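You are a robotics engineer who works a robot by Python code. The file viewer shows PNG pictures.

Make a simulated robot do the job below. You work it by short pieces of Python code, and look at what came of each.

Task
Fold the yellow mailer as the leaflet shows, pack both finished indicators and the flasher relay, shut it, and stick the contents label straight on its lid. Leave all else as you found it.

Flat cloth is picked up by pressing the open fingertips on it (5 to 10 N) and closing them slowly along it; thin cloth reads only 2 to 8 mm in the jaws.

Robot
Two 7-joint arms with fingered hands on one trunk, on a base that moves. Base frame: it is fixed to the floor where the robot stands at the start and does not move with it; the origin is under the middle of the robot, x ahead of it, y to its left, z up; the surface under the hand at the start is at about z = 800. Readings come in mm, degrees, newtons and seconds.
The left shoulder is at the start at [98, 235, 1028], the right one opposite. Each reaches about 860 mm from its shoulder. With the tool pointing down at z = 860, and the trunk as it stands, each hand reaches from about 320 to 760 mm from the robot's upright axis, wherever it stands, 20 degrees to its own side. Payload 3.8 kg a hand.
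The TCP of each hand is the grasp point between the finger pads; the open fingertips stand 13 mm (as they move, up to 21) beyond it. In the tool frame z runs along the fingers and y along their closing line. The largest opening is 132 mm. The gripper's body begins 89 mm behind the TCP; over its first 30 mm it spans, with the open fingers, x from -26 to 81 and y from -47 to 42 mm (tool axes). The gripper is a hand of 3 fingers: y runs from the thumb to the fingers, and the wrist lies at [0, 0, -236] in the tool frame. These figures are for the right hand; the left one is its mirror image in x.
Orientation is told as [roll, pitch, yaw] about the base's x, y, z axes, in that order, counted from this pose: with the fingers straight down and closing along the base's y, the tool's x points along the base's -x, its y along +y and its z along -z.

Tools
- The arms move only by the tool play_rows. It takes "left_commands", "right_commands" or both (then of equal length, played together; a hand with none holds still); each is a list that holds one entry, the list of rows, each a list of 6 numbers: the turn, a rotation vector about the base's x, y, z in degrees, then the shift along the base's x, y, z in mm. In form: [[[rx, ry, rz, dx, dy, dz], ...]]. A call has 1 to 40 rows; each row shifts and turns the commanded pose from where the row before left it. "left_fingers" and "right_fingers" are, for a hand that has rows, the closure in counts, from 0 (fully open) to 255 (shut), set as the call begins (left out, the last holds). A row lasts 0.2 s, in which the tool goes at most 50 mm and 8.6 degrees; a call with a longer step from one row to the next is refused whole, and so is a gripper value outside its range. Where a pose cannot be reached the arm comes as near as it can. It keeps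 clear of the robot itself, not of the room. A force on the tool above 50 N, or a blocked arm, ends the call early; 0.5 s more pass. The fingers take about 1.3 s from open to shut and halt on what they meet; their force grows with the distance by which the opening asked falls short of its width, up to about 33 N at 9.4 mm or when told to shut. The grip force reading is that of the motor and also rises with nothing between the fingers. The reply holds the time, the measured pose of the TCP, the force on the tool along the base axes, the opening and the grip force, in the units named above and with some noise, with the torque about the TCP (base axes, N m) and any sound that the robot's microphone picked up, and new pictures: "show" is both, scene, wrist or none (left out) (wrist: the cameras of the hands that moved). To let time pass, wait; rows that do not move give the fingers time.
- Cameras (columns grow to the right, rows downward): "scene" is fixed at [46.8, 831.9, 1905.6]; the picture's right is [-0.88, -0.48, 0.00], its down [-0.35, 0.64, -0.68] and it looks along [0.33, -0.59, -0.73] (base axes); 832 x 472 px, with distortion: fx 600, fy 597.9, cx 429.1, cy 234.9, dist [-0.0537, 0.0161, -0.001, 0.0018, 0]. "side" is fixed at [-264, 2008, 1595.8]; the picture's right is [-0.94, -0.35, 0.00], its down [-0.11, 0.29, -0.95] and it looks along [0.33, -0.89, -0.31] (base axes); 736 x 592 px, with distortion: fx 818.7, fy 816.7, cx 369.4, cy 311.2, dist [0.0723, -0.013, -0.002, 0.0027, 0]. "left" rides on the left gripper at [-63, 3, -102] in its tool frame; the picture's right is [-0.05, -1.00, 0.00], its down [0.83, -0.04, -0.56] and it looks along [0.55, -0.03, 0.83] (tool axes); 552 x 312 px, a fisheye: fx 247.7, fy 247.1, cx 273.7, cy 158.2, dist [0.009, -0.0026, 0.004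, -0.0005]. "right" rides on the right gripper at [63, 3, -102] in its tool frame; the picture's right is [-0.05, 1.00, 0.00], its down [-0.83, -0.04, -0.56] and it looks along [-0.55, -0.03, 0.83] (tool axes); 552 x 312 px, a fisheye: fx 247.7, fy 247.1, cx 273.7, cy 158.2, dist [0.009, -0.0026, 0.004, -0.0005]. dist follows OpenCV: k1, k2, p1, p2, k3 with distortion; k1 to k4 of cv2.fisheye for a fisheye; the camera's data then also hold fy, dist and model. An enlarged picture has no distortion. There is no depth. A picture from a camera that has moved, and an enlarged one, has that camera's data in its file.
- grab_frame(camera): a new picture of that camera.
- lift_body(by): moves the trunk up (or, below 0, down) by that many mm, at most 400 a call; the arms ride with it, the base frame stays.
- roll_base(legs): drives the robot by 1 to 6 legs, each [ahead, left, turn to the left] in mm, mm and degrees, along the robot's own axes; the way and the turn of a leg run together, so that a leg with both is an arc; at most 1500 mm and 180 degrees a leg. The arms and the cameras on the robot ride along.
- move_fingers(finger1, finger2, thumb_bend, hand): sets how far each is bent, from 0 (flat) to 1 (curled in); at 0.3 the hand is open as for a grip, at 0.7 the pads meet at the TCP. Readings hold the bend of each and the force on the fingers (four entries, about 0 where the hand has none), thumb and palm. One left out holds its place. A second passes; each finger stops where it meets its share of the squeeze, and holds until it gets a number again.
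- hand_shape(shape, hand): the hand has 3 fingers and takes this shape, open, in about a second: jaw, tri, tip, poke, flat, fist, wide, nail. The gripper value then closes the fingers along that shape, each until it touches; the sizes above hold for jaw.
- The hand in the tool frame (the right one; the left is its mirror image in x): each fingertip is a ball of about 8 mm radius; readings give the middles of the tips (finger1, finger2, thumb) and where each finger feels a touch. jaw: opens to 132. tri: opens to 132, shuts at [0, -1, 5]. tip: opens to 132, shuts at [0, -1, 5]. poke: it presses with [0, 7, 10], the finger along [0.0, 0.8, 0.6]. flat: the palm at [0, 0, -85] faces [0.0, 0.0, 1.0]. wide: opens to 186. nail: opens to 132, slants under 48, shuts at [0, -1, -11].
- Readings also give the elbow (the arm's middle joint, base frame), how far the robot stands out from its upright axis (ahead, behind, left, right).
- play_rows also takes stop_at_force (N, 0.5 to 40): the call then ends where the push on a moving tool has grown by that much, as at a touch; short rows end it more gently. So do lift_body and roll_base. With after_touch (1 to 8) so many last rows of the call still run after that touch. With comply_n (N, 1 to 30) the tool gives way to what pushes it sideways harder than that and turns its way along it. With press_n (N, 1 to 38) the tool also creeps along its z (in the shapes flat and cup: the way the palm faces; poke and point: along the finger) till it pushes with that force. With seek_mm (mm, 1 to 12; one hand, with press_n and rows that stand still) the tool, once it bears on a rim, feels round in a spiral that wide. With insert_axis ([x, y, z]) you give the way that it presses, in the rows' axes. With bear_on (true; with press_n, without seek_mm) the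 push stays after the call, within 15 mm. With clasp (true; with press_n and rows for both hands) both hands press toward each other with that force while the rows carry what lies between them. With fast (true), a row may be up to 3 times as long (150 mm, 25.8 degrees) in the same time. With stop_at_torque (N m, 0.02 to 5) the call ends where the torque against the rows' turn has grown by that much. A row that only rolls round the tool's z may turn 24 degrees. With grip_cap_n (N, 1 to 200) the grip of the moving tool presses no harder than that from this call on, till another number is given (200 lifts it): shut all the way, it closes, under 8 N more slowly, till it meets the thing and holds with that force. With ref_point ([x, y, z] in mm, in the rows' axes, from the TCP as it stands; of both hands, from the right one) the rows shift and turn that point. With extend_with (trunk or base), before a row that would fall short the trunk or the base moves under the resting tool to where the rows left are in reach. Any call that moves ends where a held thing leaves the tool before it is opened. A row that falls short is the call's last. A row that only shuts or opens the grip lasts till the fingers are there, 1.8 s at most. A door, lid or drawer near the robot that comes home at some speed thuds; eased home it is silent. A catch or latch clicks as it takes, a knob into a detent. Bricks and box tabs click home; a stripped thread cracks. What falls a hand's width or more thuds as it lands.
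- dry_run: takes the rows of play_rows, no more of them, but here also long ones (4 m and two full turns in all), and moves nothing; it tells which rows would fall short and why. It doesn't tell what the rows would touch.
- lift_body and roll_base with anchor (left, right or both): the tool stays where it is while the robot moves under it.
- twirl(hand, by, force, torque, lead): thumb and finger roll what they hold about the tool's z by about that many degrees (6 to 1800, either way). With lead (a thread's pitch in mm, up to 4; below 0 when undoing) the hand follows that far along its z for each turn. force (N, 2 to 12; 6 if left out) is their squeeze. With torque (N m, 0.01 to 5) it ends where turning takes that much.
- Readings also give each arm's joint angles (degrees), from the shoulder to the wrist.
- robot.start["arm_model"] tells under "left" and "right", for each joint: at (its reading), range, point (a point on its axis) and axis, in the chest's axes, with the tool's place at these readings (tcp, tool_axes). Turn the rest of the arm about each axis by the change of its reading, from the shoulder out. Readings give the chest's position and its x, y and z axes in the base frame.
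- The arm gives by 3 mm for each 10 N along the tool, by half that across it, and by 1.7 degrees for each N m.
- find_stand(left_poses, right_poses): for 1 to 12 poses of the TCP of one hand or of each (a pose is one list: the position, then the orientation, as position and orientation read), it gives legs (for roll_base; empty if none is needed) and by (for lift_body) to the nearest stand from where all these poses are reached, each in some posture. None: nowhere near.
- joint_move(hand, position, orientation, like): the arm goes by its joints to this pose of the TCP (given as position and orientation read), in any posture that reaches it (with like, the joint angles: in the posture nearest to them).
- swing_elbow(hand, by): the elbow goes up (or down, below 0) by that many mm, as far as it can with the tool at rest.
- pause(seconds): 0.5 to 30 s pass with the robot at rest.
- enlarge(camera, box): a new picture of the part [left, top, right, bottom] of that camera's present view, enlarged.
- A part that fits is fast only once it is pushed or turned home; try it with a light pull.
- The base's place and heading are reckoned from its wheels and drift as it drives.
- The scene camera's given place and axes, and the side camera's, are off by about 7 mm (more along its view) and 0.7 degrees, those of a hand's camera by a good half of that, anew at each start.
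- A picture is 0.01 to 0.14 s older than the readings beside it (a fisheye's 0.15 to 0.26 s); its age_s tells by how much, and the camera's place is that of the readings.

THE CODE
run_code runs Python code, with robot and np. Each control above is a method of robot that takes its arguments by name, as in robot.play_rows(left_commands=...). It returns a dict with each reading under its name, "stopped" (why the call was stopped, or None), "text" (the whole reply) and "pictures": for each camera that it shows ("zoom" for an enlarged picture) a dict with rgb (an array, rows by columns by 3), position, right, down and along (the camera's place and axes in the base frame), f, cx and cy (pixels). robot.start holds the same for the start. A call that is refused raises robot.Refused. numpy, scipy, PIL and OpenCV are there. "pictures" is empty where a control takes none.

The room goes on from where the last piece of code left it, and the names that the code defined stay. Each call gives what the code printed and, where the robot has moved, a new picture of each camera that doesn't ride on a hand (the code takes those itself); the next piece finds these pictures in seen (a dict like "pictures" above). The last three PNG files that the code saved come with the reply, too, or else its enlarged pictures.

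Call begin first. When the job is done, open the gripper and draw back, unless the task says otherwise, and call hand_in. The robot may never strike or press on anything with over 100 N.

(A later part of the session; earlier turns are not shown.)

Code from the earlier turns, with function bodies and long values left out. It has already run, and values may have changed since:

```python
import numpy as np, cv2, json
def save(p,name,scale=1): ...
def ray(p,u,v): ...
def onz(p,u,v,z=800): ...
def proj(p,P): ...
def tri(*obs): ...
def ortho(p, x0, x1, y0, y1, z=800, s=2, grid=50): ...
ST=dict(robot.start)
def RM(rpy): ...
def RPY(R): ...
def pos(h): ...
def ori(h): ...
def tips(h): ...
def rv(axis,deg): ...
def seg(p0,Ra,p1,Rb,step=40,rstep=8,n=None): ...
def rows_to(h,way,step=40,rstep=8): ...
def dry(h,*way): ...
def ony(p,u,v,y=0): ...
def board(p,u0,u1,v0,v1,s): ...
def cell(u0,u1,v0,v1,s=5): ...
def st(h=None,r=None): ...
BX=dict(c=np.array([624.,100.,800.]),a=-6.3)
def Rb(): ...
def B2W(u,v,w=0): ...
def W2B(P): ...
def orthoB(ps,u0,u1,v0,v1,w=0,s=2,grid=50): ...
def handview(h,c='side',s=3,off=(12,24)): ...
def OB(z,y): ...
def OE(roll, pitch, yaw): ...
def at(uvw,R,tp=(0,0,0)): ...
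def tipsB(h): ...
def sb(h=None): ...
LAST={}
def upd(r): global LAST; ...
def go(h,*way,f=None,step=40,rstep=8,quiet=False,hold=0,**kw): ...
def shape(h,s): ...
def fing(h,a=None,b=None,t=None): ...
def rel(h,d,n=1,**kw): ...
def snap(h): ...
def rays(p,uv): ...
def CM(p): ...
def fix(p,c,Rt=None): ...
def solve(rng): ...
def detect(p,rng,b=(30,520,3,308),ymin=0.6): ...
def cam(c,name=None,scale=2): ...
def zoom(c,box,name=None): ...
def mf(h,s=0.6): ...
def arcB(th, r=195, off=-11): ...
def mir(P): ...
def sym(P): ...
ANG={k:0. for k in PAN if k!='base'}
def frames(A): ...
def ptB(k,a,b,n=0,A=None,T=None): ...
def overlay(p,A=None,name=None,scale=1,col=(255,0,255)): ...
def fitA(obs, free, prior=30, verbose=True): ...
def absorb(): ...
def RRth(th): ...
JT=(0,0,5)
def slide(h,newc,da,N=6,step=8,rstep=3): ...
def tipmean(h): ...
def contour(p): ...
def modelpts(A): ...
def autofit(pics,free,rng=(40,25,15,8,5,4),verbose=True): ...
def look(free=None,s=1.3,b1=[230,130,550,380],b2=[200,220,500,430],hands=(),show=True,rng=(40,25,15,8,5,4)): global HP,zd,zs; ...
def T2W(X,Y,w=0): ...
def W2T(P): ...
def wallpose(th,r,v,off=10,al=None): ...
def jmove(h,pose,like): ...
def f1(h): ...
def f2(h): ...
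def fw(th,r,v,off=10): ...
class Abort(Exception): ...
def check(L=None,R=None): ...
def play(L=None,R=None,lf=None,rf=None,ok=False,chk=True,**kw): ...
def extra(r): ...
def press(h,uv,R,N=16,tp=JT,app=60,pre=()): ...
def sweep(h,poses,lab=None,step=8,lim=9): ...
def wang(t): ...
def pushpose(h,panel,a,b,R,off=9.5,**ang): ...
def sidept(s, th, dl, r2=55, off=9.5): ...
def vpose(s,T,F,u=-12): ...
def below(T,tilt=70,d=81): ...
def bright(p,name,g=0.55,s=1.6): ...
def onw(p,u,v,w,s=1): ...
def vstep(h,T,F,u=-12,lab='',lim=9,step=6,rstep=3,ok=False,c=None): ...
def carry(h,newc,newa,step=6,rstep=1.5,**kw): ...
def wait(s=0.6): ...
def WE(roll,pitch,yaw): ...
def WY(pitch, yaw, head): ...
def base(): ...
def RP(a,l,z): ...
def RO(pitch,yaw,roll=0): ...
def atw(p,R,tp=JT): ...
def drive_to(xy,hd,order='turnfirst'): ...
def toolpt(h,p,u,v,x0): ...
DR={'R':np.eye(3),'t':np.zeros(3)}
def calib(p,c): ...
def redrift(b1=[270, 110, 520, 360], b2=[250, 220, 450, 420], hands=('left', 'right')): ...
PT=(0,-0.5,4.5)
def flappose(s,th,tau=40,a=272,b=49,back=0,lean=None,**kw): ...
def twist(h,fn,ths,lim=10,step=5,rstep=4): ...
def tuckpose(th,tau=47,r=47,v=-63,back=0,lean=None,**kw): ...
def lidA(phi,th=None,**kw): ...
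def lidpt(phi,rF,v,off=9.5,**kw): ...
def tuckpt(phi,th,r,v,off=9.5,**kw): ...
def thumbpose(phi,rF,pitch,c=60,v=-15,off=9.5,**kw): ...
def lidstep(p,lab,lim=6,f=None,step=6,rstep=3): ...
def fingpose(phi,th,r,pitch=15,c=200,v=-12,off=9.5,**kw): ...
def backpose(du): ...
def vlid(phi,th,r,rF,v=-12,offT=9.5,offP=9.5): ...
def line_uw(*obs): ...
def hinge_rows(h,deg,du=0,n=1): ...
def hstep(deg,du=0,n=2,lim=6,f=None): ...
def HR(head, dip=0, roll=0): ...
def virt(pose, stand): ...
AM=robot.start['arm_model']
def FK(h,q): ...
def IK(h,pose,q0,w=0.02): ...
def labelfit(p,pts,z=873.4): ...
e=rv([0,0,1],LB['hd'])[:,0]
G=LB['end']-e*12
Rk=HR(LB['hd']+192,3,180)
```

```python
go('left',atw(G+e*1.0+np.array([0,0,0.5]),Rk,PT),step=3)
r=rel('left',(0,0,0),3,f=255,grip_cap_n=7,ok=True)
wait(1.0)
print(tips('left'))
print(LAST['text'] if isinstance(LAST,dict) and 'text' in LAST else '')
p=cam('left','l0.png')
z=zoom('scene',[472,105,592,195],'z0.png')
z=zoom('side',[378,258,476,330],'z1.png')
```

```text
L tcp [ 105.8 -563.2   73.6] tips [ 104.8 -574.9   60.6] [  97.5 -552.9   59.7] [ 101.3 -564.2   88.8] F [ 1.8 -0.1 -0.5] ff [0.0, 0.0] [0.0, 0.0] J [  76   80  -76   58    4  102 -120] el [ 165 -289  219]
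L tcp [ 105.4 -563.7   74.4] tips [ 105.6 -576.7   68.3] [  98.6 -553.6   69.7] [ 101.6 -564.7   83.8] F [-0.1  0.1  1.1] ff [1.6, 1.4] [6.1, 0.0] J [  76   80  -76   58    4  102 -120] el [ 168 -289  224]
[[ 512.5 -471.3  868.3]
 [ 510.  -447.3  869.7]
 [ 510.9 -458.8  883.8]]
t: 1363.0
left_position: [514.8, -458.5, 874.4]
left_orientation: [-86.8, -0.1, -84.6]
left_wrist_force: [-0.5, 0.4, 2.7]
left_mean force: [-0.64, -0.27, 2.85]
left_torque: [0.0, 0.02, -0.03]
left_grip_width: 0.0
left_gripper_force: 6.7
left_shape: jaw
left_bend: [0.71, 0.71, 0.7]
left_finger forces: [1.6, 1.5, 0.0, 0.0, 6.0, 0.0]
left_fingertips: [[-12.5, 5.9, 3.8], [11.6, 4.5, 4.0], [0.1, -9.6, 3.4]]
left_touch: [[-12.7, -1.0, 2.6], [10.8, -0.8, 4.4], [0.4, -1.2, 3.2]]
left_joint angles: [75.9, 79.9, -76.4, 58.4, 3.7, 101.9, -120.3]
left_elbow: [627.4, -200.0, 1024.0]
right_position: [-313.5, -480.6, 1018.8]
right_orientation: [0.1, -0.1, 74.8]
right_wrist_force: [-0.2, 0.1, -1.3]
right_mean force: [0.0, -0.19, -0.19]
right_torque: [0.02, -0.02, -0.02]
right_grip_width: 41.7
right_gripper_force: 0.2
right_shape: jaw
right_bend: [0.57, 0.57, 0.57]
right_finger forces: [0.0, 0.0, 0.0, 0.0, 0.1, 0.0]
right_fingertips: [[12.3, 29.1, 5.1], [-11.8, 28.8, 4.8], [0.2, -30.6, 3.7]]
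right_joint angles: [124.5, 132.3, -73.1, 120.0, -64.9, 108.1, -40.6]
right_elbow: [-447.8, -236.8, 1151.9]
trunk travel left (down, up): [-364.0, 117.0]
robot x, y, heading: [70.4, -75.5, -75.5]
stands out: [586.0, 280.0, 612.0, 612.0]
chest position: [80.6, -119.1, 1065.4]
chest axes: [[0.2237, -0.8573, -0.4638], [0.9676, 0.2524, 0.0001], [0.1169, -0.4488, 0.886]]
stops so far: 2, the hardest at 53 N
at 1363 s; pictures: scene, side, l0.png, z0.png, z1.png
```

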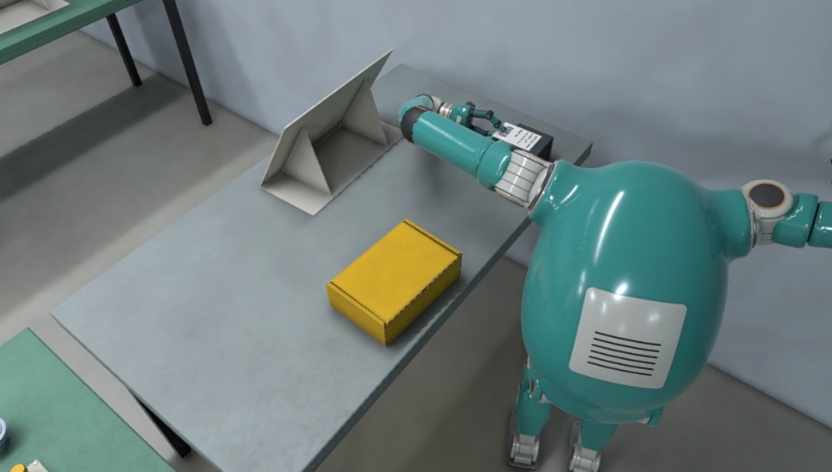

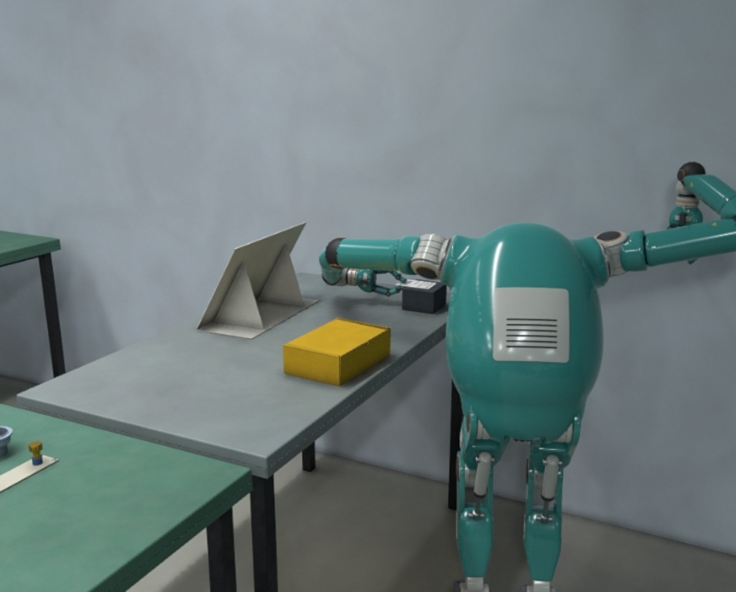

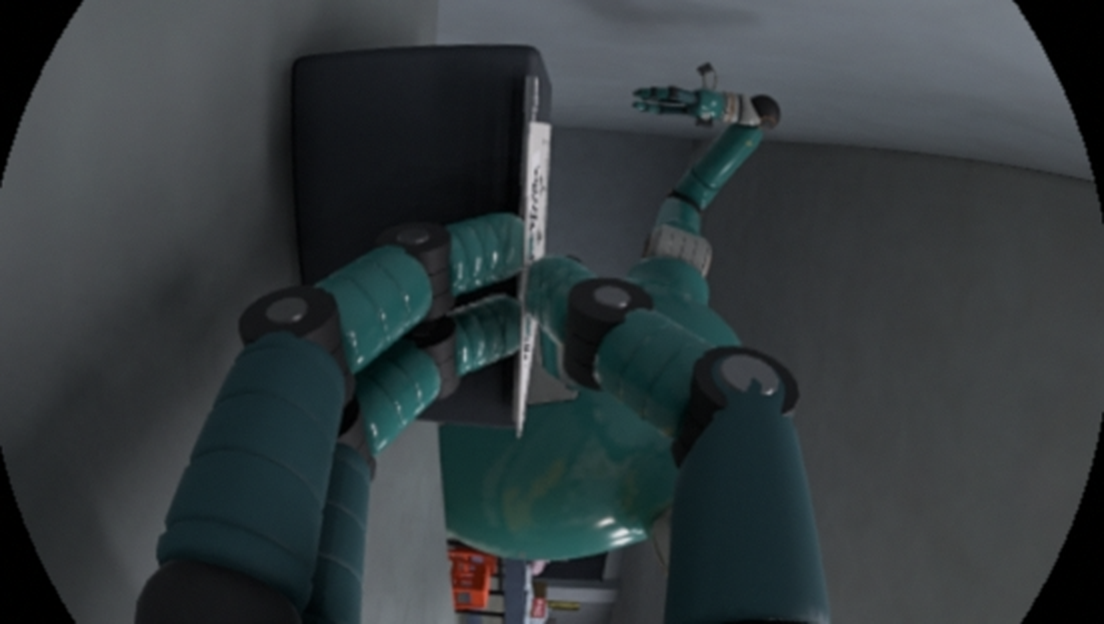

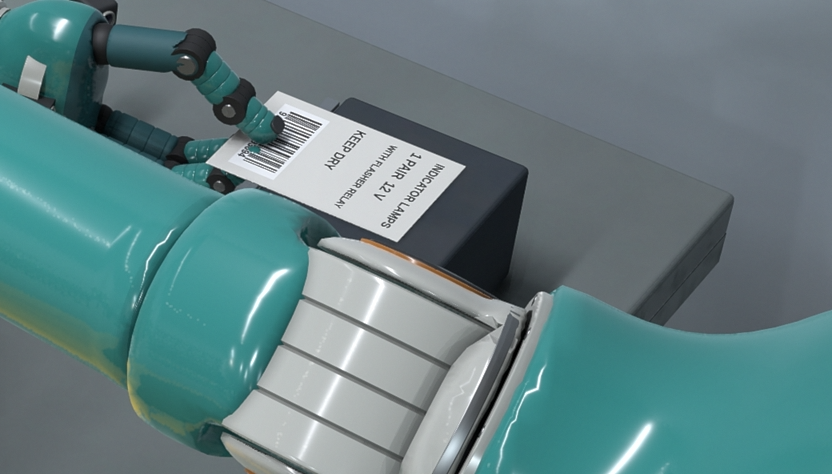

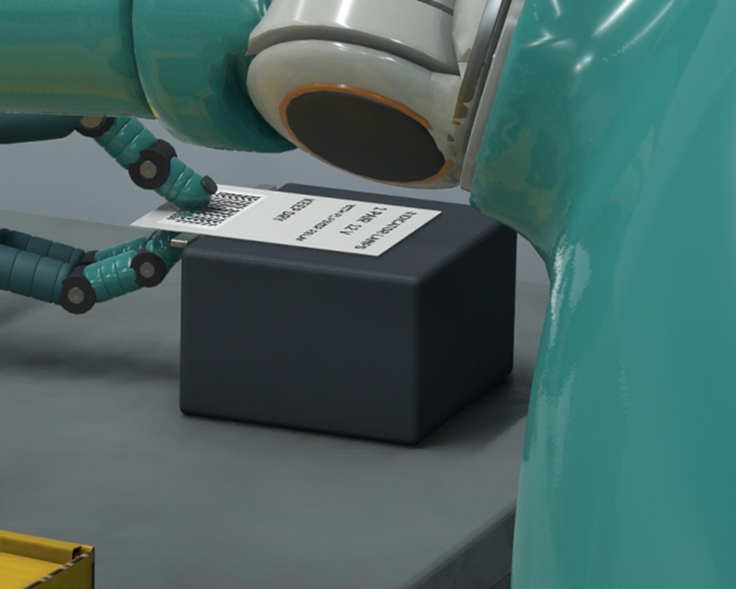

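```python
go('left',atw(G+e*1.0+np.array([0,0,2.0]),Rk,PT),step=3)
r=rel('left',(0,0,0),3,f=255,grip_cap_n=14,ok=True)
wait(0.6)
for k in range(1,5):
    go('left',atw(G+e*(1.0+1.5*k)+np.array([0,0,2.0+1.5*k]),Rk,PT),step=1.5,ok=True)
    F=np.array(LAST['left_wrist_force'])
    print(k,F,LAST['left_torque'],LAST['left_finger forces'],LAST['left_touch'], [l for l in LAST['text'].split('\n') if 'sound' in l or 'heard' in l])
    if np.linalg.norm(F)>5: break
wait(0.6)
p=cam('left','l0.png')
z=zoom('scene',[472,105,592,195],'z0.png')
z=zoom('side',[378,258,476,330],'z1.png')
```

```text
L tcp [ 105.4 -563.2   74.4] tips [ 104.2 -575.9   69.5] [  98.5 -553.2   69.6] [ 101.6 -564.2   83.8] F [ 0.2 -2.4  2.3] ff [1.6, 1.6] [5.8, 0.0] J [  76   80  -76   59    4  101 -120] el [ 169 -284  223]
L tcp [ 105.1 -563.4   74.6] tips [ 105.3 -575.6   69.7] [  98.2 -553.4   69.8] [ 101.5 -564.6   82.9] F [-0.4 -2.4  2.7] ff [4.9, 4.9] [12.9, 0.1] J [  76   80  -76   59    4  101 -120] el [ 169 -284  223]
L tcp [ 107.5 -561.8   74.5] tips [ 107.6 -574.    69.5] [ 100.6 -551.7   69.8] [ 104.  -563.    81.6] F [ 0.7 -1.1 -0.6] ff [5.8, 5.6] [11.2, 0.0] J [  76   80  -76   58    4  102 -120] el [ 169 -289  222]
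1 [ 0.5 -1.2 -0.6] [-0.03, 0.01, 0.02] [5.8, 5.6, 0.0, 0.1, 11.2, 0.0] [[-11.4, -0.8, 4.0], [11.2, -0.9, 4.5], [0.3, -1.3, 3.6]] []
L tcp [ 108.4 -562.5   80.3] tips [ 108.5 -574.6   75.3] [ 101.6 -552.4   75.6] [ 104.9 -563.6   87.4] F [-0.7  0.3  0.6] ff [5.7, 5.6] [11.3, 0.1] J [  76   80  -76   58    4  103 -119] el [ 172 -289  221]
2 [-0.6  0.4  0.6] [-0.03, 0.02, -0.01] [5.7, 5.6, 0.1, 0.0, 11.3, 0.1] [[-10.6, -1.3, 3.7], [10.9, -0.8, 4.6], [0.5, -1.0, 4.7]] []
L tcp [ 109.7 -563.5   78.2] tips [ 109.8 -575.7   73.2] [ 102.9 -553.4   73.5] [ 106.2 -564.7   85.3] F [-0.3 -0.7 -0.1] ff [5.8, 5.5] [11.4, 0.0] J [  76   80  -76   57    4  103 -119] el [ 168 -286  220]
3 [-0.4 -0.6 -0.1] [0.01, 0.0, 0.02] [5.8, 5.5, 0.1, 0.0, 11.4, 0.0] [[-10.3, -1.1, 4.0], [10.5, -1.2, 4.3], [0.5, -0.5, 5.0]] []
L tcp [ 112.4 -562.5   81.9] tips [ 112.5 -574.7   76.9] [ 105.5 -552.4   77.2] [ 108.9 -563.7   89. ] F [-0.5  0.3  0. ] ff [5.9, 5.6] [11.4, 0.0] J [  76   80  -76   57    4  104 -119] el [ 169 -288  224]
4 [-0.4  0.4  0. ] [-0.01, 0.0, 0.0] [5.9, 5.6, 0.0, 0.0, 11.4, 0.0] [[-10.8, -0.9, 3.7], [11.5, -1.0, 3.8], [0.5, -1.1, 4.2]] []
at 1369 s; pictures: scene, side, l0.png, z0.png, z1.png
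```

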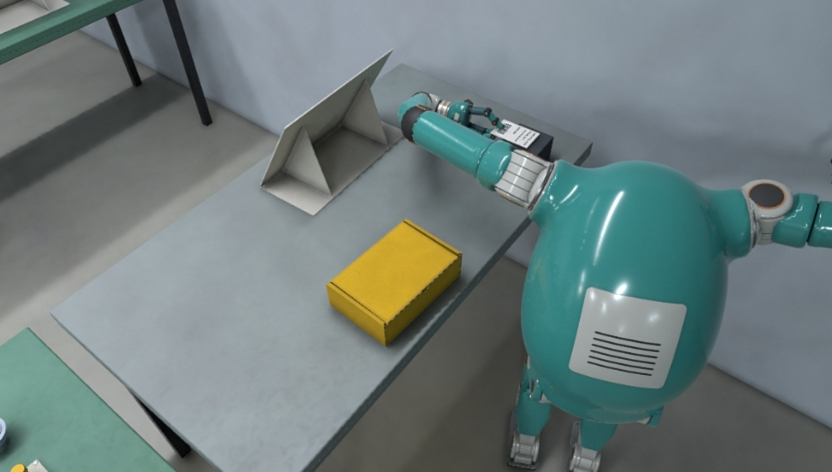

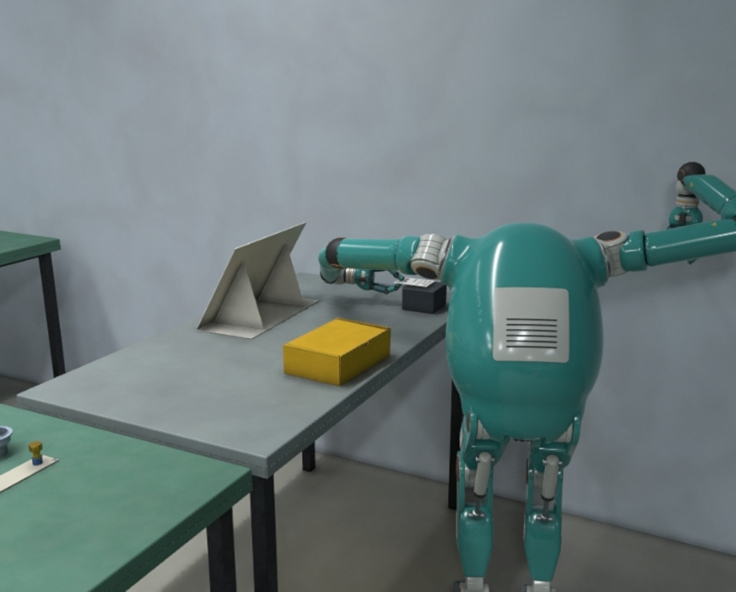

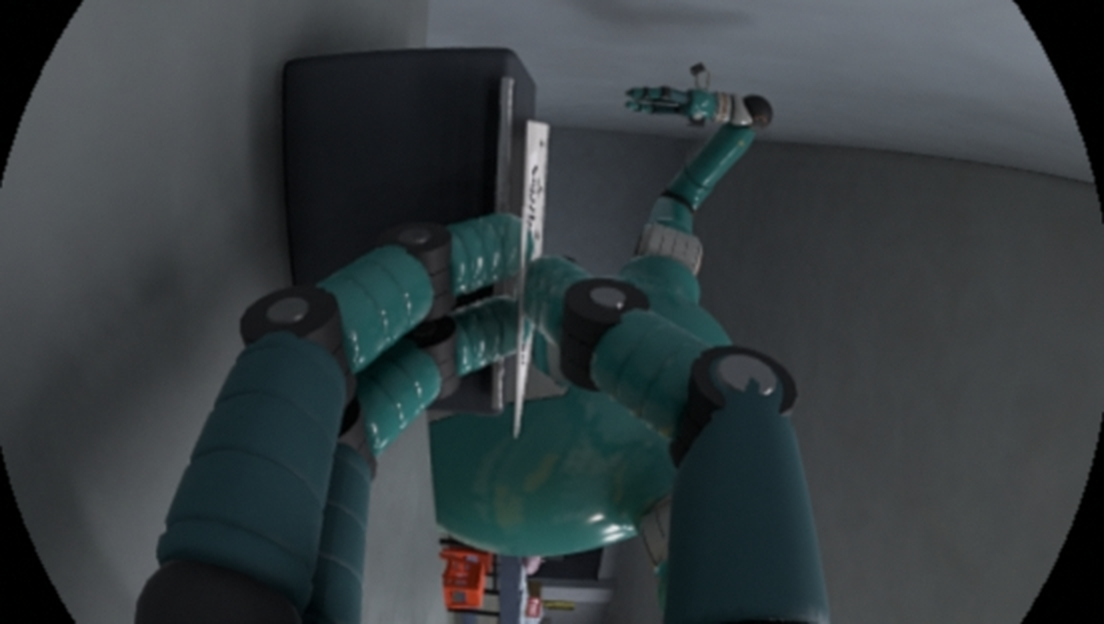

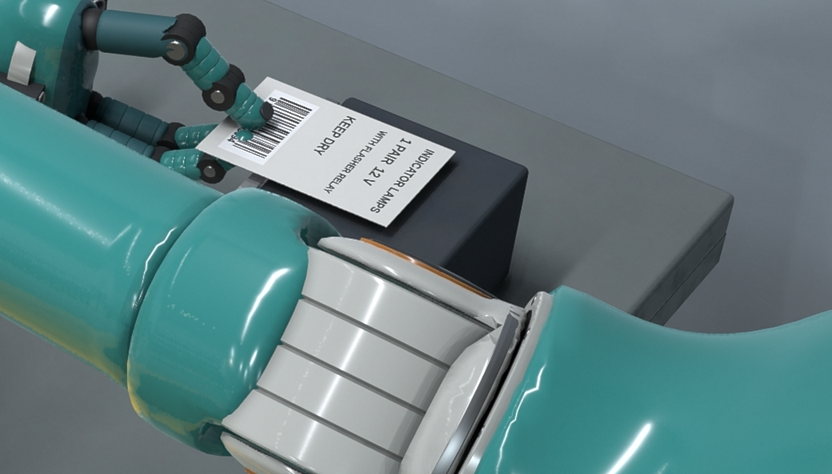

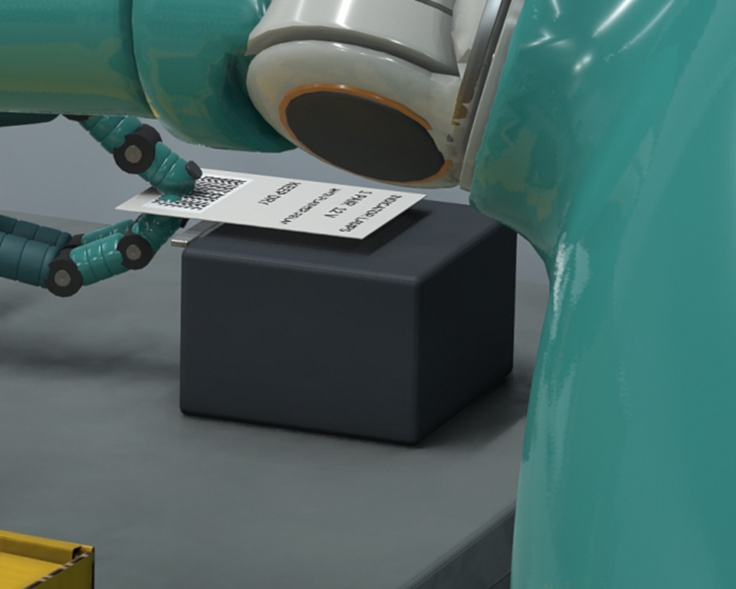

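```python
go('left',atw(G+e*10+np.array([0,0,30]),Rk,PT),step=5,stop_at_force=4)
way=[atw(G+e*5+np.array([0,0,90]),Rk,PT)]
go('left',*way,step=10)
wait(0.8)
p=cam('left','l0.png')
z0=zoom('scene',[462,75,582,165],'z0.png')
z1=zoom('side',[368,228,466,300],'z1.png')
print(LAST['left_finger forces'],LAST['left_touch'],LAST['left_elbow'])
```

```text
L tcp [ 114.9 -563.1  102.8] tips [ 114.9 -575.2   97.8] [ 108.  -553.    98.1] [ 111.4 -564.2  109.9] F [-0.7 -0.7 -0.6] ff [5.8, 5.6] [11.4, 0.0] J [  77   82  -75   59    4  103 -117] el [ 171 -282  234]
L tcp [ 108.2 -562.8  162.9] tips [ 108.3 -575.   157.9] [ 101.3 -552.7  158.2] [ 104.7 -563.9  170. ] F [0.3 0.3 0.3] ff [5.8, 5.6] [11.3, 0.1] J [  83   89  -75   66    6  101 -111] el [ 173 -264  273]
[5.8, 6.0, 0.1, 0.1, 11.6, 0.0] [[-12.0, -1.1, 4.3], [10.7, -1.0, 3.6], [0.0, -1.4, 4.6]] [636.7, -177.7, 1070.9]
at 1373 s; pictures: scene, side, l0.png, z0.png, z1.png
```

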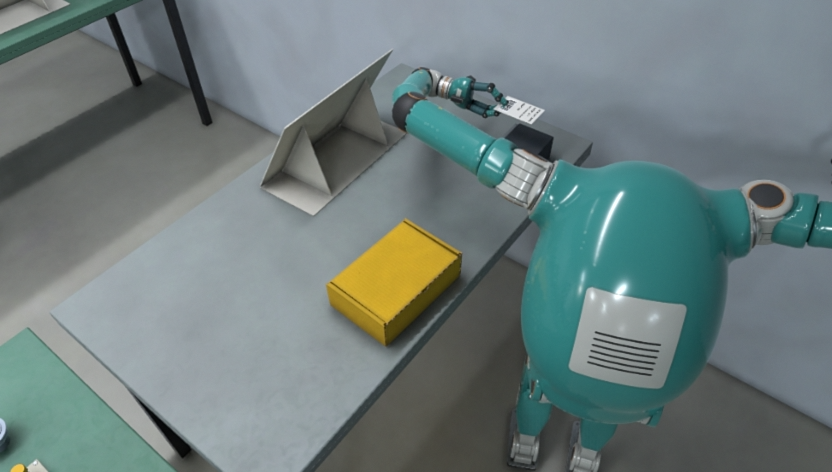

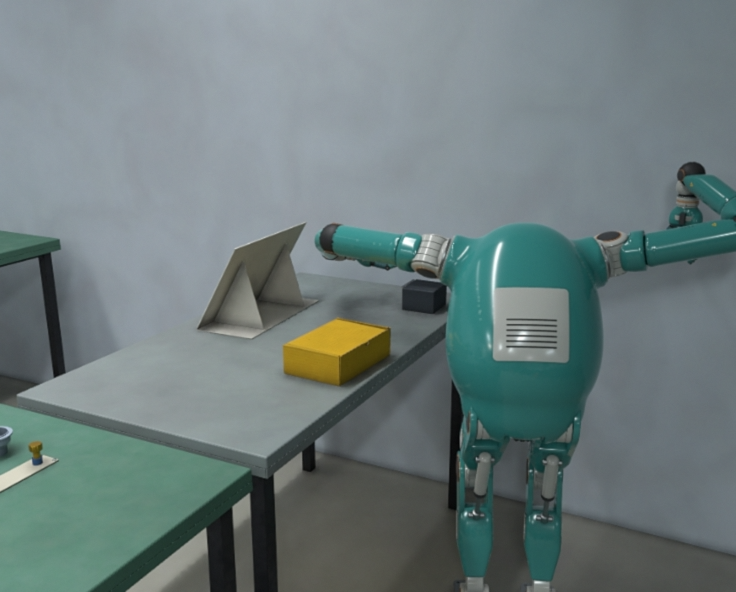

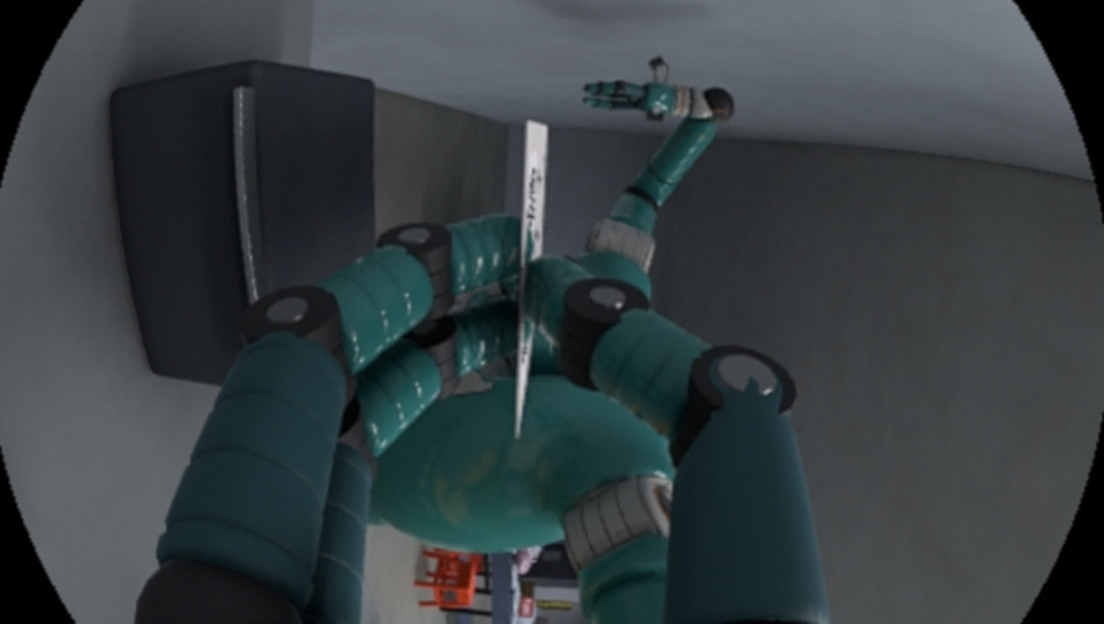

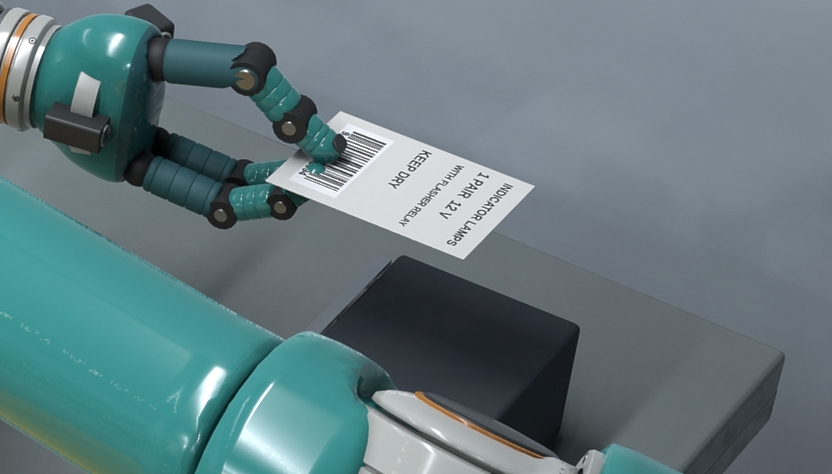

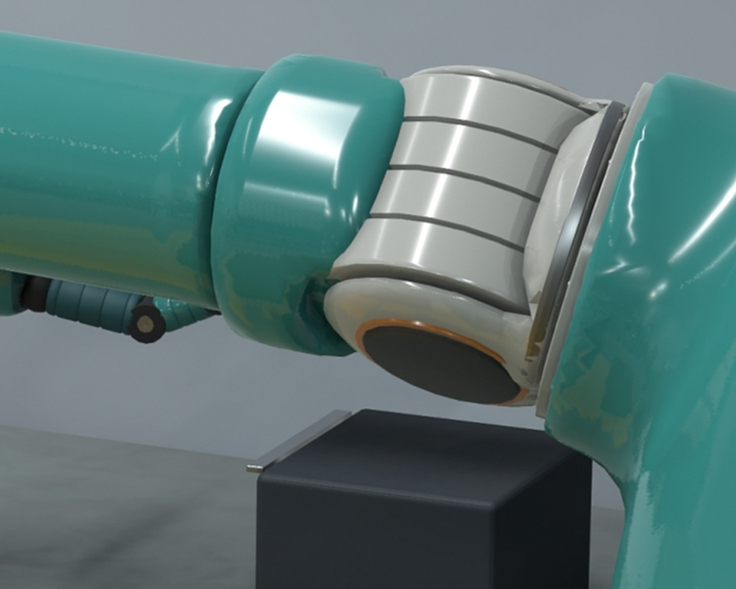

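```python
P=pos('left'); R=ori('left')
cs=[(340,111),(266,179),(464,259),(535,186)]
zl=(P+R@np.array([0,-1.2,4.2]))[2]
Q=np.array([onz(z0,u,v,zl) for u,v in cs]); print(Q.round(1))
QT=(Q-P)@R; print(QT.round(1))
d=(QT[2]+QT[3]-QT[0]-QT[1])/2; print('axis in tool',d,np.linalg.norm(d),np.degrees(np.arctan2(d[0],d[2])),np.degrees(np.arctan2(d[1],np.hypot(d[0],d[2]))))
print('end mid',(QT[0]+QT[1])/2)
def standB(u,v,da): 
    w=B2W(u,v,0); return (w[0],w[1],BX['a']+da)
qL=ST['left_joint angles']; qR=ST['right_joint angles']
def layL(u=-45,v=-19,w=112,tilt=18):
    R=Rb()@rv([0,1,0],tilt)@HR(12,3,180); return at((u,v,w),R,PT)
def pinR(u=42,v=-19,w=88,roll=25,pitch=0,yaw=180): return at((u,v,w),OE(roll,pitch,yaw),JT)
for s in [(-500,-450,30),(-560,-450,30),(-560,-350,20),(-600,-300,20),(-600,-350,30),(-620,-250,10),(-650,-250,15),(-650,-300,25),(-540,-500,40),(-600,-450,40)]:
    S=standB(*s); out=[]
    for pose in [layL(),layL(-110,w=125)]:
        best=None
        for q0 in [[20,40,-40,110,0,0,0],[20,60,0,120,0,0,90],[20,60,0,120,0,0,-90],qL,[0,30,-70,120,90,-60,0],[0,30,-70,120,-90,60,-90]]:
            q,er,pts=IK('left',virt(pose,S),q0)
            lo,hi=np.array(AM['left']['range']).T; mg=np.minimum(q-lo,hi-q).min()
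            sc=(er>2, -mg)
            if best is None or sc<best[0]: best=(sc,q.round(0),round(er,1),round(mg))
        out.append(best[1:])
    q,er,pts=IK('right',virt(pinR(),S),[60,60,-60,60,0,30,0])
    print(s,np.round(S),'\n  L',out,'\n  R',q.round(0),round(er,1))
print(AM['left']['range'])
```

```text
[[ 522.7 -496.7  963.7]
 [ 531.7 -423.2  963.7]
 [ 419.2 -409.9  963.7]
 [ 410.4 -484.3  963.7]]
[[-38.9  -1.   -1.3]
 [ 33.4  -0.  -17.4]
 [ 57.6  -5.8  93.1]
 [-15.6  -6.7 109.1]]
axis in tool [ 23.7  -5.7 110.5] 113.14158759786282 12.127706280062359 -2.912180230450696
end mid [-2.8 -0.5 -9.3]
(-500, -450, 30) [ -59. -234.   19.] 
  L [(array([  60.,   61.,  -32.,  130.,   15.,  -63., -126.]), np.float64(0.0), 14), (array([ 44.,   5.,  12., 141.,  17., -87., 169.]), np.float64(0.0), 3)] 
  R [ 130.   23. -100.   44.  -57.   59.  -17.] 0.0
(-560, -450, 30) [-118. -223.   19.] 
  L [(array([  67.,   53.,  -36.,  118.,   16.,  -61., -130.]), np.float64(0.0), 26), (array([  61.,   62.,  -31.,  131.,   18.,  -64., -126.]), np.float64(0.0), 13)] 
  R [125.  12. -98.  11. -51.  69. -37.] 8.1
(-560, -350, 20) [ -99. -125.    9.] 
  L [(array([  61.,   49.,  -33.,  132.,    4.,  -81., -126.]), np.float64(0.0), 12), (array([  44.,   13.,   -7.,  141.,   -4.,  -87., -169.]), np.float64(18.4), 3)] 
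  R [128.  22. -97.  39. -54.  63. -31.] 0.0
(-600, -300, 20) [-129.  -68.    9.] 
  L [(array([  64.,   32.,  -32.,  124.,   -3.,  -84., -135.]), np.float64(0.0), 20), (array([  58.,   33.,  -30.,  138.,   -4.,  -93., -137.]), np.float64(0.0), 6)] 
  R [126.  29. -95.  41. -55.  65. -36.] 0.0
(-600, -350, 30) [-139. -117.   19.] 
  L [(array([  73.,   35.,  -40.,  114.,    5.,  -73., -131.]), np.float64(0.0), 30), (array([  69.,   41.,  -39.,  129.,    6.,  -81., -129.]), np.float64(0.0), 15)] 
  R [124.  39. -95.  49. -59.  62. -29.] 0.0
(-620, -250, 10) [-140.  -15.   -1.] 
  L [(array([  56.,   23.,  -22.,  127.,  -15.,  -90., -145.]), np.float64(0.0), 17), (array([  49.,   16.,  -20.,  140.,  -20.,  -96., -155.]), np.float64(0.0), 4)] 
  R [126.   9. -96.  11. -48.  74. -54.] 7.8
(-650, -250, 15) [-169.  -10.    4.] 
  L [(array([  63.,   20.,  -26.,  116.,  -13.,  -84., -143.]), np.float64(0.0), 28), (array([  56.,   16.,  -24.,  130.,  -17.,  -92., -150.]), np.float64(0.0), 14)] 
  R [124.  15. -95.  11. -49.  75. -56.] 10.5
(-650, -300, 25) [-178.  -59.   14.] 
  L [(array([  73.,   26.,  -36.,  108.,   -2.,  -76., -135.]), np.float64(0.0), 36), (array([  67.,   28.,  -35.,  123.,   -2.,  -85., -136.]), np.float64(0.0), 21)] 
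  R [123.  27. -97.  22. -49.  71. -48.] 0.1
(-540, -500, 40) [-108. -276.   29.] 
  L [(array([  76.,   49.,  -42.,  108.,   22.,  -51., -136.]), np.float64(0.0), 36), (array([  70.,   59.,  -38.,  121.,   24.,  -53., -133.]), np.float64(0.0), 23)] 
  R [ 126.   25. -101.   27.  -53.   64.  -26.] 0.0
(-600, -450, 40) [-157. -216.   29.] 
  L [(array([  92.,   45.,  -61.,   99.,   17.,  -50., -119.]), np.float64(0.0), 45), (array([  76.,   45.,  -41.,  114.,   18.,  -60., -134.]), np.float64(0.0), 30)] 
  R [123.  33. -99.  28. -53.  66. -33.] 0.0
[[-66.0, 170.0], [-23.0, 147.0], [-147.0, 147.0], [2.0, 144.0], [-164.0, 164.0], [-115.0, 115.0], [-172.0, 172.0]]
at 1373 s; pictures: none, as the robot has not moved
```

```python
print(onz(p,508/2,125/2,0), onz(p,505/2,200/2,0))
LT=QT.copy()   # label corners in the left tool frame
SL=standB(-590,-360,30); print(SL)
drive_to((-110,110),base()[2],order='move')
print(LAST['left_finger forces'],LAST['left_touch'],pos('left'),pos('right'),LAST['right_elbow'])
```

```text
[-8248.9   484.2     0. ] [-8205.3  1873.3     0. ]
(np.float64(-130.6902828928978), np.float64(-128.9862850471972), 19.281796269410883)
[-109.8, 106.8, -75.5] [-613. -124.    0.]
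[5.8, 5.9, 0.0, 0.0, 11.7, 0.0] [[-11.2, -1.2, 3.6], [10.7, -1.4, 3.8], [0.5, -0.7, 4.2]] [ 338.  -271.2  962.5] [-492.3 -294.6 1019.6] [-626.6, -45.6, 1152.4]
at 1375 s; pictures: scene, side
```

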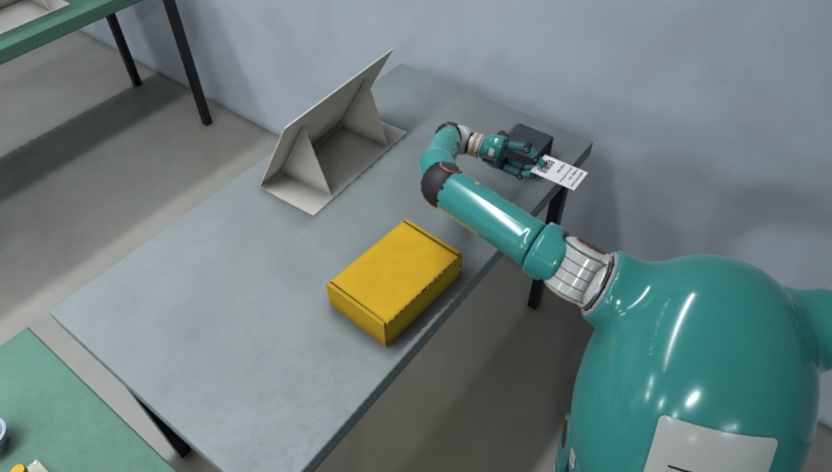

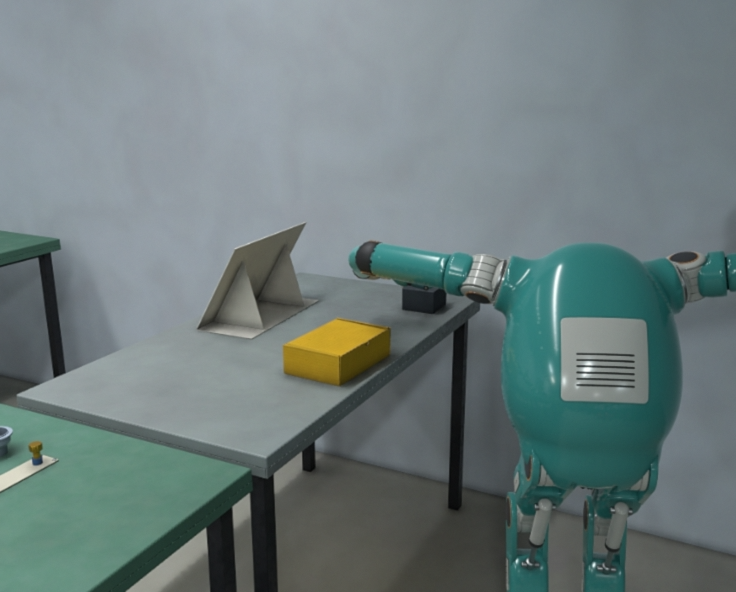

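```python
hd=base()[2]
w1=atw(RP(560,200,1010),HR(hd-70,3,180),PT)
go('left',w1,step=25,rstep=4)
print(LAST['left_elbow'],LAST['left_finger forces'])
drive_to(base()[:2],SL[2])
print(LAST['left_finger forces'],LAST['left_touch'],pos('left'),pos('right'),LAST['right_elbow'])
p=cam('left','l0.png')
```

```text
L tcp [-190.3 -540.9  209.4] tips [-184.4 -551.6  204.4] [-201.2 -535.4  204.7] [-192.7 -544.1  215.6] F [ 0.4  0.6 -0.1] ff [5.7, 6.0] [11.7, 0.0] J [  84   96  -67  102   18   44 -110] el [-44 -81 300]
[457.2, 43.4, 1099.9] [5.7, 6.0, 0.0, 0.0, 11.7, 0.0]
[-108.7, 108.9, 20.7] [-613. -122.    0.]
[5.9, 6.0, 0.1, 0.1, 11.8, 0.0] [[-11.8, -1.1, 4.8], [10.8, -1.2, 3.9], [-0.1, -1.6, 3.8]] [ 343.1  495.2 1009.1] [ 329.2 -232.1 1019. ] [101.9, -390.8, 1149.5]
at 1381 s; pictures: scene, side, l0.png
```

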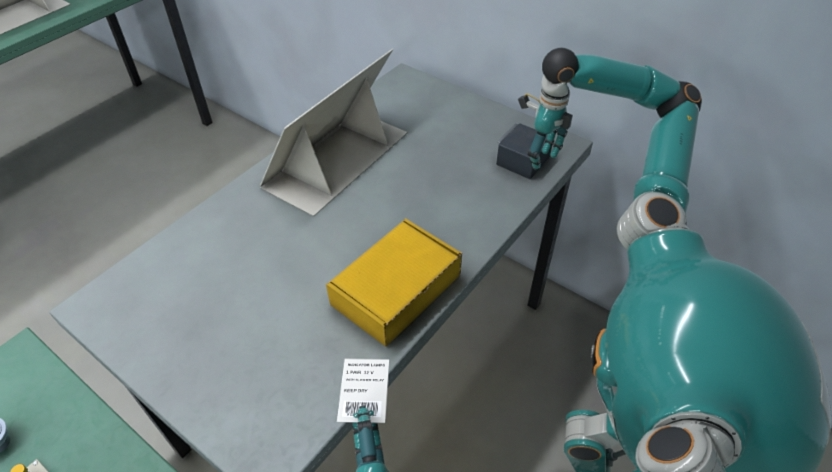

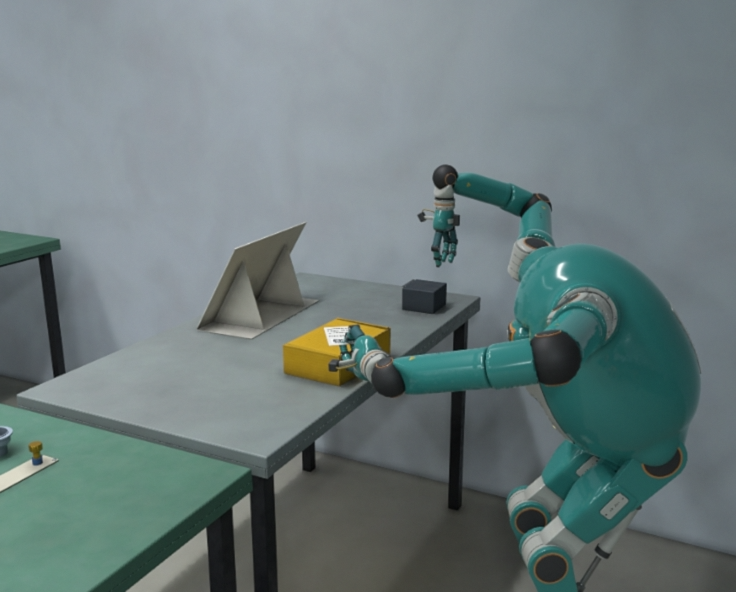

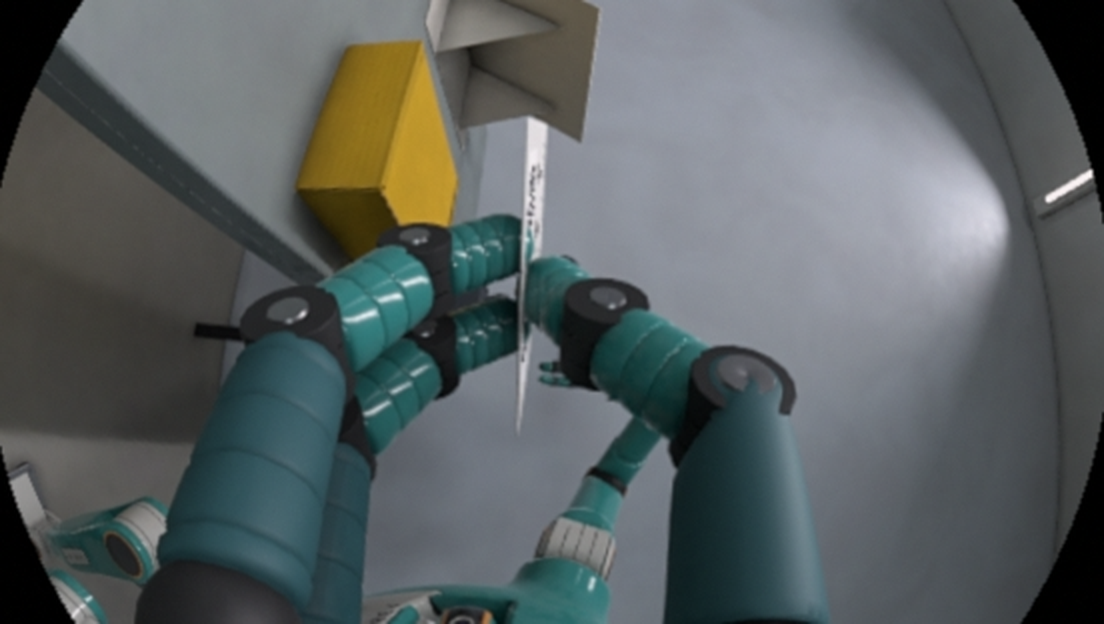

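```python
hd=base()[2]
Rr=OE(20,0,180)
go('right',atw(RP(470,-380,1030),RO(0,170,5)),atw(RP(600,-240,1030),Rr),step=35,rstep=6)
print(LAST['right_elbow'],RP(0,0,0))
go('left',atw(RP(580,130,1000),HR(hd-25,3,180),PT),step=25,rstep=4)
print(LAST['left_elbow'],LAST['stands out'])
```

```text
R tcp [ 25.  -15.4 234.3] tips [ 37.3 -41.1 219.6] [ 13.2 -40.9 220. ] [ 25.3  14.6 241.2] F [-0.   0.6  0.9] ff [0.0, 0.1] [0.0, 0.0] J [122  76 -68  81 -70  89 -22] el [-112 -342  359]
[342.1, -200.3, 1158.6] [-108.7  109.     0. ]
L tcp [-190.2  289.4  200.4] tips [-188.2  301.4  195.5] [-185.2  278.3  195.7] [-186.4  290.3  206.6] F [0.2 0.4 1. ] ff [6.0, 5.9] [11.7, 0.1] J [  47   44   -9  136   16  -54 -146] el [-646  362   34]
[-51.6, 590.6, 834.5] [658.0, 280.0, 504.0, 516.0]
at 1387 s; pictures: scene, side
```

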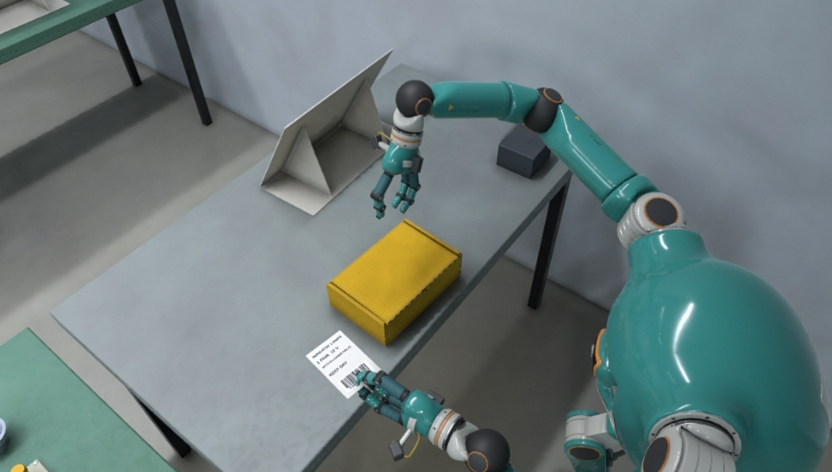

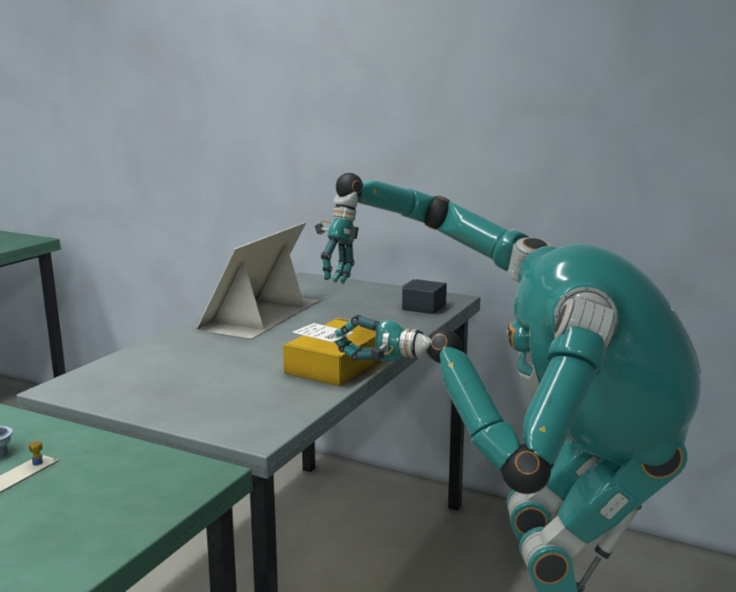

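```python
drive_to(SL[:2],SL[2],order='move')
wait(0.6); sb()
print(LAST['left_finger forces'],LAST['left_touch'])
HPr=cam('right'); 
print(ANG)
overlay(HPr,name='h.png',scale=2)
```

```text
[-135.4, -130.3, 19.0] [-594. -362.    0.]
L tcp [-159.    40.9  200.2] tips [-156.6   52.9  195.2] [-154.2   29.7  195.5] [-155.1   41.8  206.4] F [-0.4  0.2 -0.1] ff [5.9, 5.8] [11.8, 0.1] J [  47   44   -9  136   17  -53 -146] el [-614  120   36]
R tcp [  48.3 -270.5  235. ] tips [  59.9 -296.4  220.2] [  35.9 -295.6  220.6] [  49.2 -240.6  242. ] F [-0.   0.  -0.3] ff [0.0, 0.1] [0.0, 0.1] J [122  76 -68  81 -70  89 -22] el [ -91 -595  362]
[5.9, 5.8, 0.0, 0.1, 11.8, 0.1] [[-11.3, -1.1, 4.3], [11.1, -1.1, 3.8], [-0.4, -0.6, 3.6]]
{'front': 89.5, 'back': 90.0, 'lid': 91.5, 'tuck': 89, 'efL': 89, 'ebL': 89, 'oL': 90.05507282486295, 'sL': 90, 'iL': 90, 'dL': 88.5, 'efR': 88, 'ebR': 89, 'oR': 90, 'sR': 90, 'iR': 90, 'dR': 91, 'du': 0.0, 'dv': 0.0, 'dw': 0, 'rx': 0, 'ry': 0, 'rz': 0.0}
at 1391 s; pictures: scene, side, h.png
```

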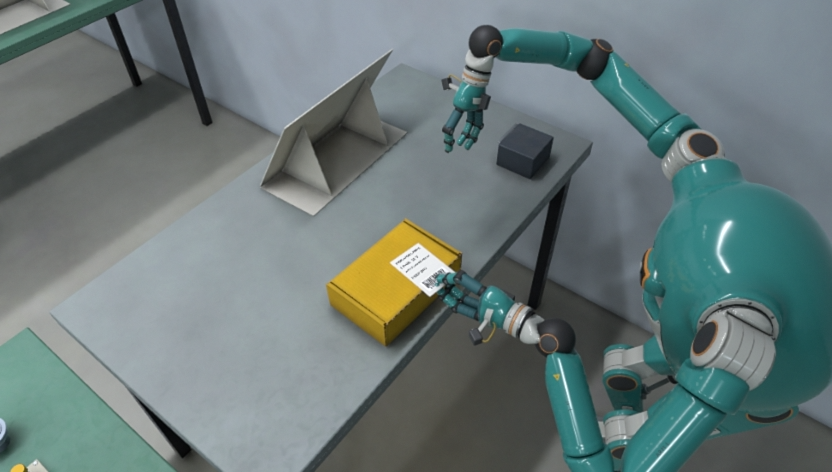

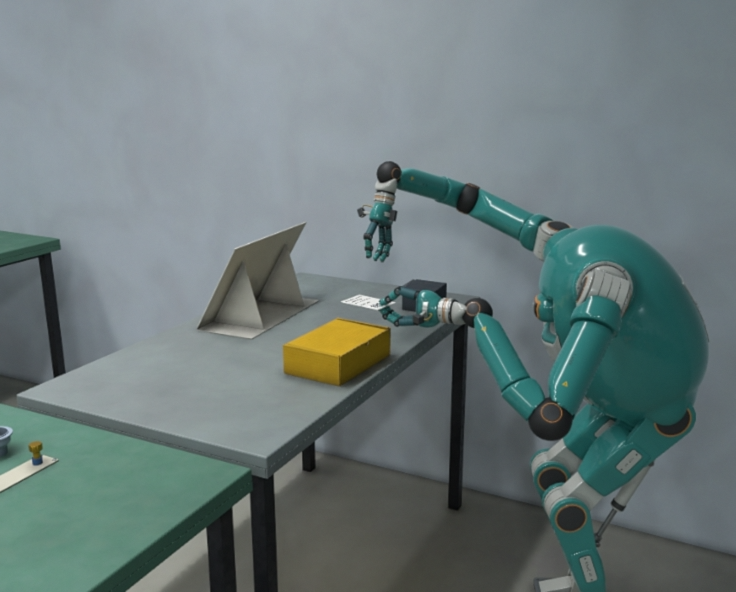

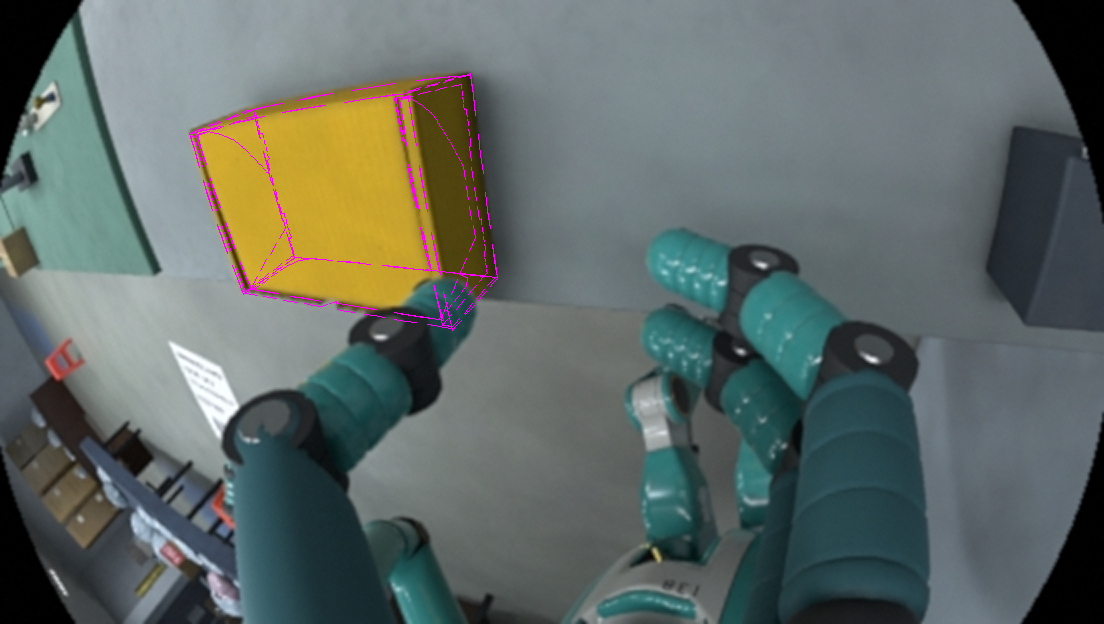

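```python
go('right',at((45,-130,200),OE(22,0,180),JT),step=30,f=60)
wait(0.8)
print(BX,DR)
redrift(b1=[290,190,480,360],b2=[260,280,410,400],hands=('right',))
print(BX,DR)
look(None,b1=[290,190,480,360],b2=[260,280,410,400],hands=('right',))
```

```text
R tcp [  45.8 -130.9  204.7] tips [  57.6 -182.6  177.8] [  33.7 -182.1  178.2] [ 45.9 -74.8 222.2] F [-0.5 -0.1  0.5] ff [0.0, 0.1] [0.0, 0.0] J [123  54 -70  64 -76  84 -20] el [ -85 -479  344]
{'c': array([516., 115., 800.]), 'a': -10.718203730589115, 'top': np.float64(1.6454671567557853)} {'R': array([[ 1.,  0.,  0.],
       [-0.,  1.,  0.],
       [ 0.,  0.,  1.]]), 't': array([ 4.1, -1.6,  0. ])}
{'du': 0.1, 'dv': 1.6, 'rz': -0.2} n [(641, 641)] rms 1.09
{'c': array([516.3, 116.5, 800. ]), 'a': -10.900054033350745, 'top': np.float64(1.6454671567557853)}
{'du': 0.7, 'dv': -2.3, 'rz': -0.2} n [(385, 539), (673, 673)] rms 0.85
{'c': array([516.3, 116.5, 800. ]), 'a': -10.900054033350745, 'top': np.float64(1.6454671567557853)} {'R': array([[ 1.,  0.,  0.],
       [-0.,  1.,  0.],
       [ 0.,  0.,  1.]]), 't': array([ 4.2, -0.8,  0. ])}
at 1393 s; pictures: scene, side, z.png, z2.png, h.png
```

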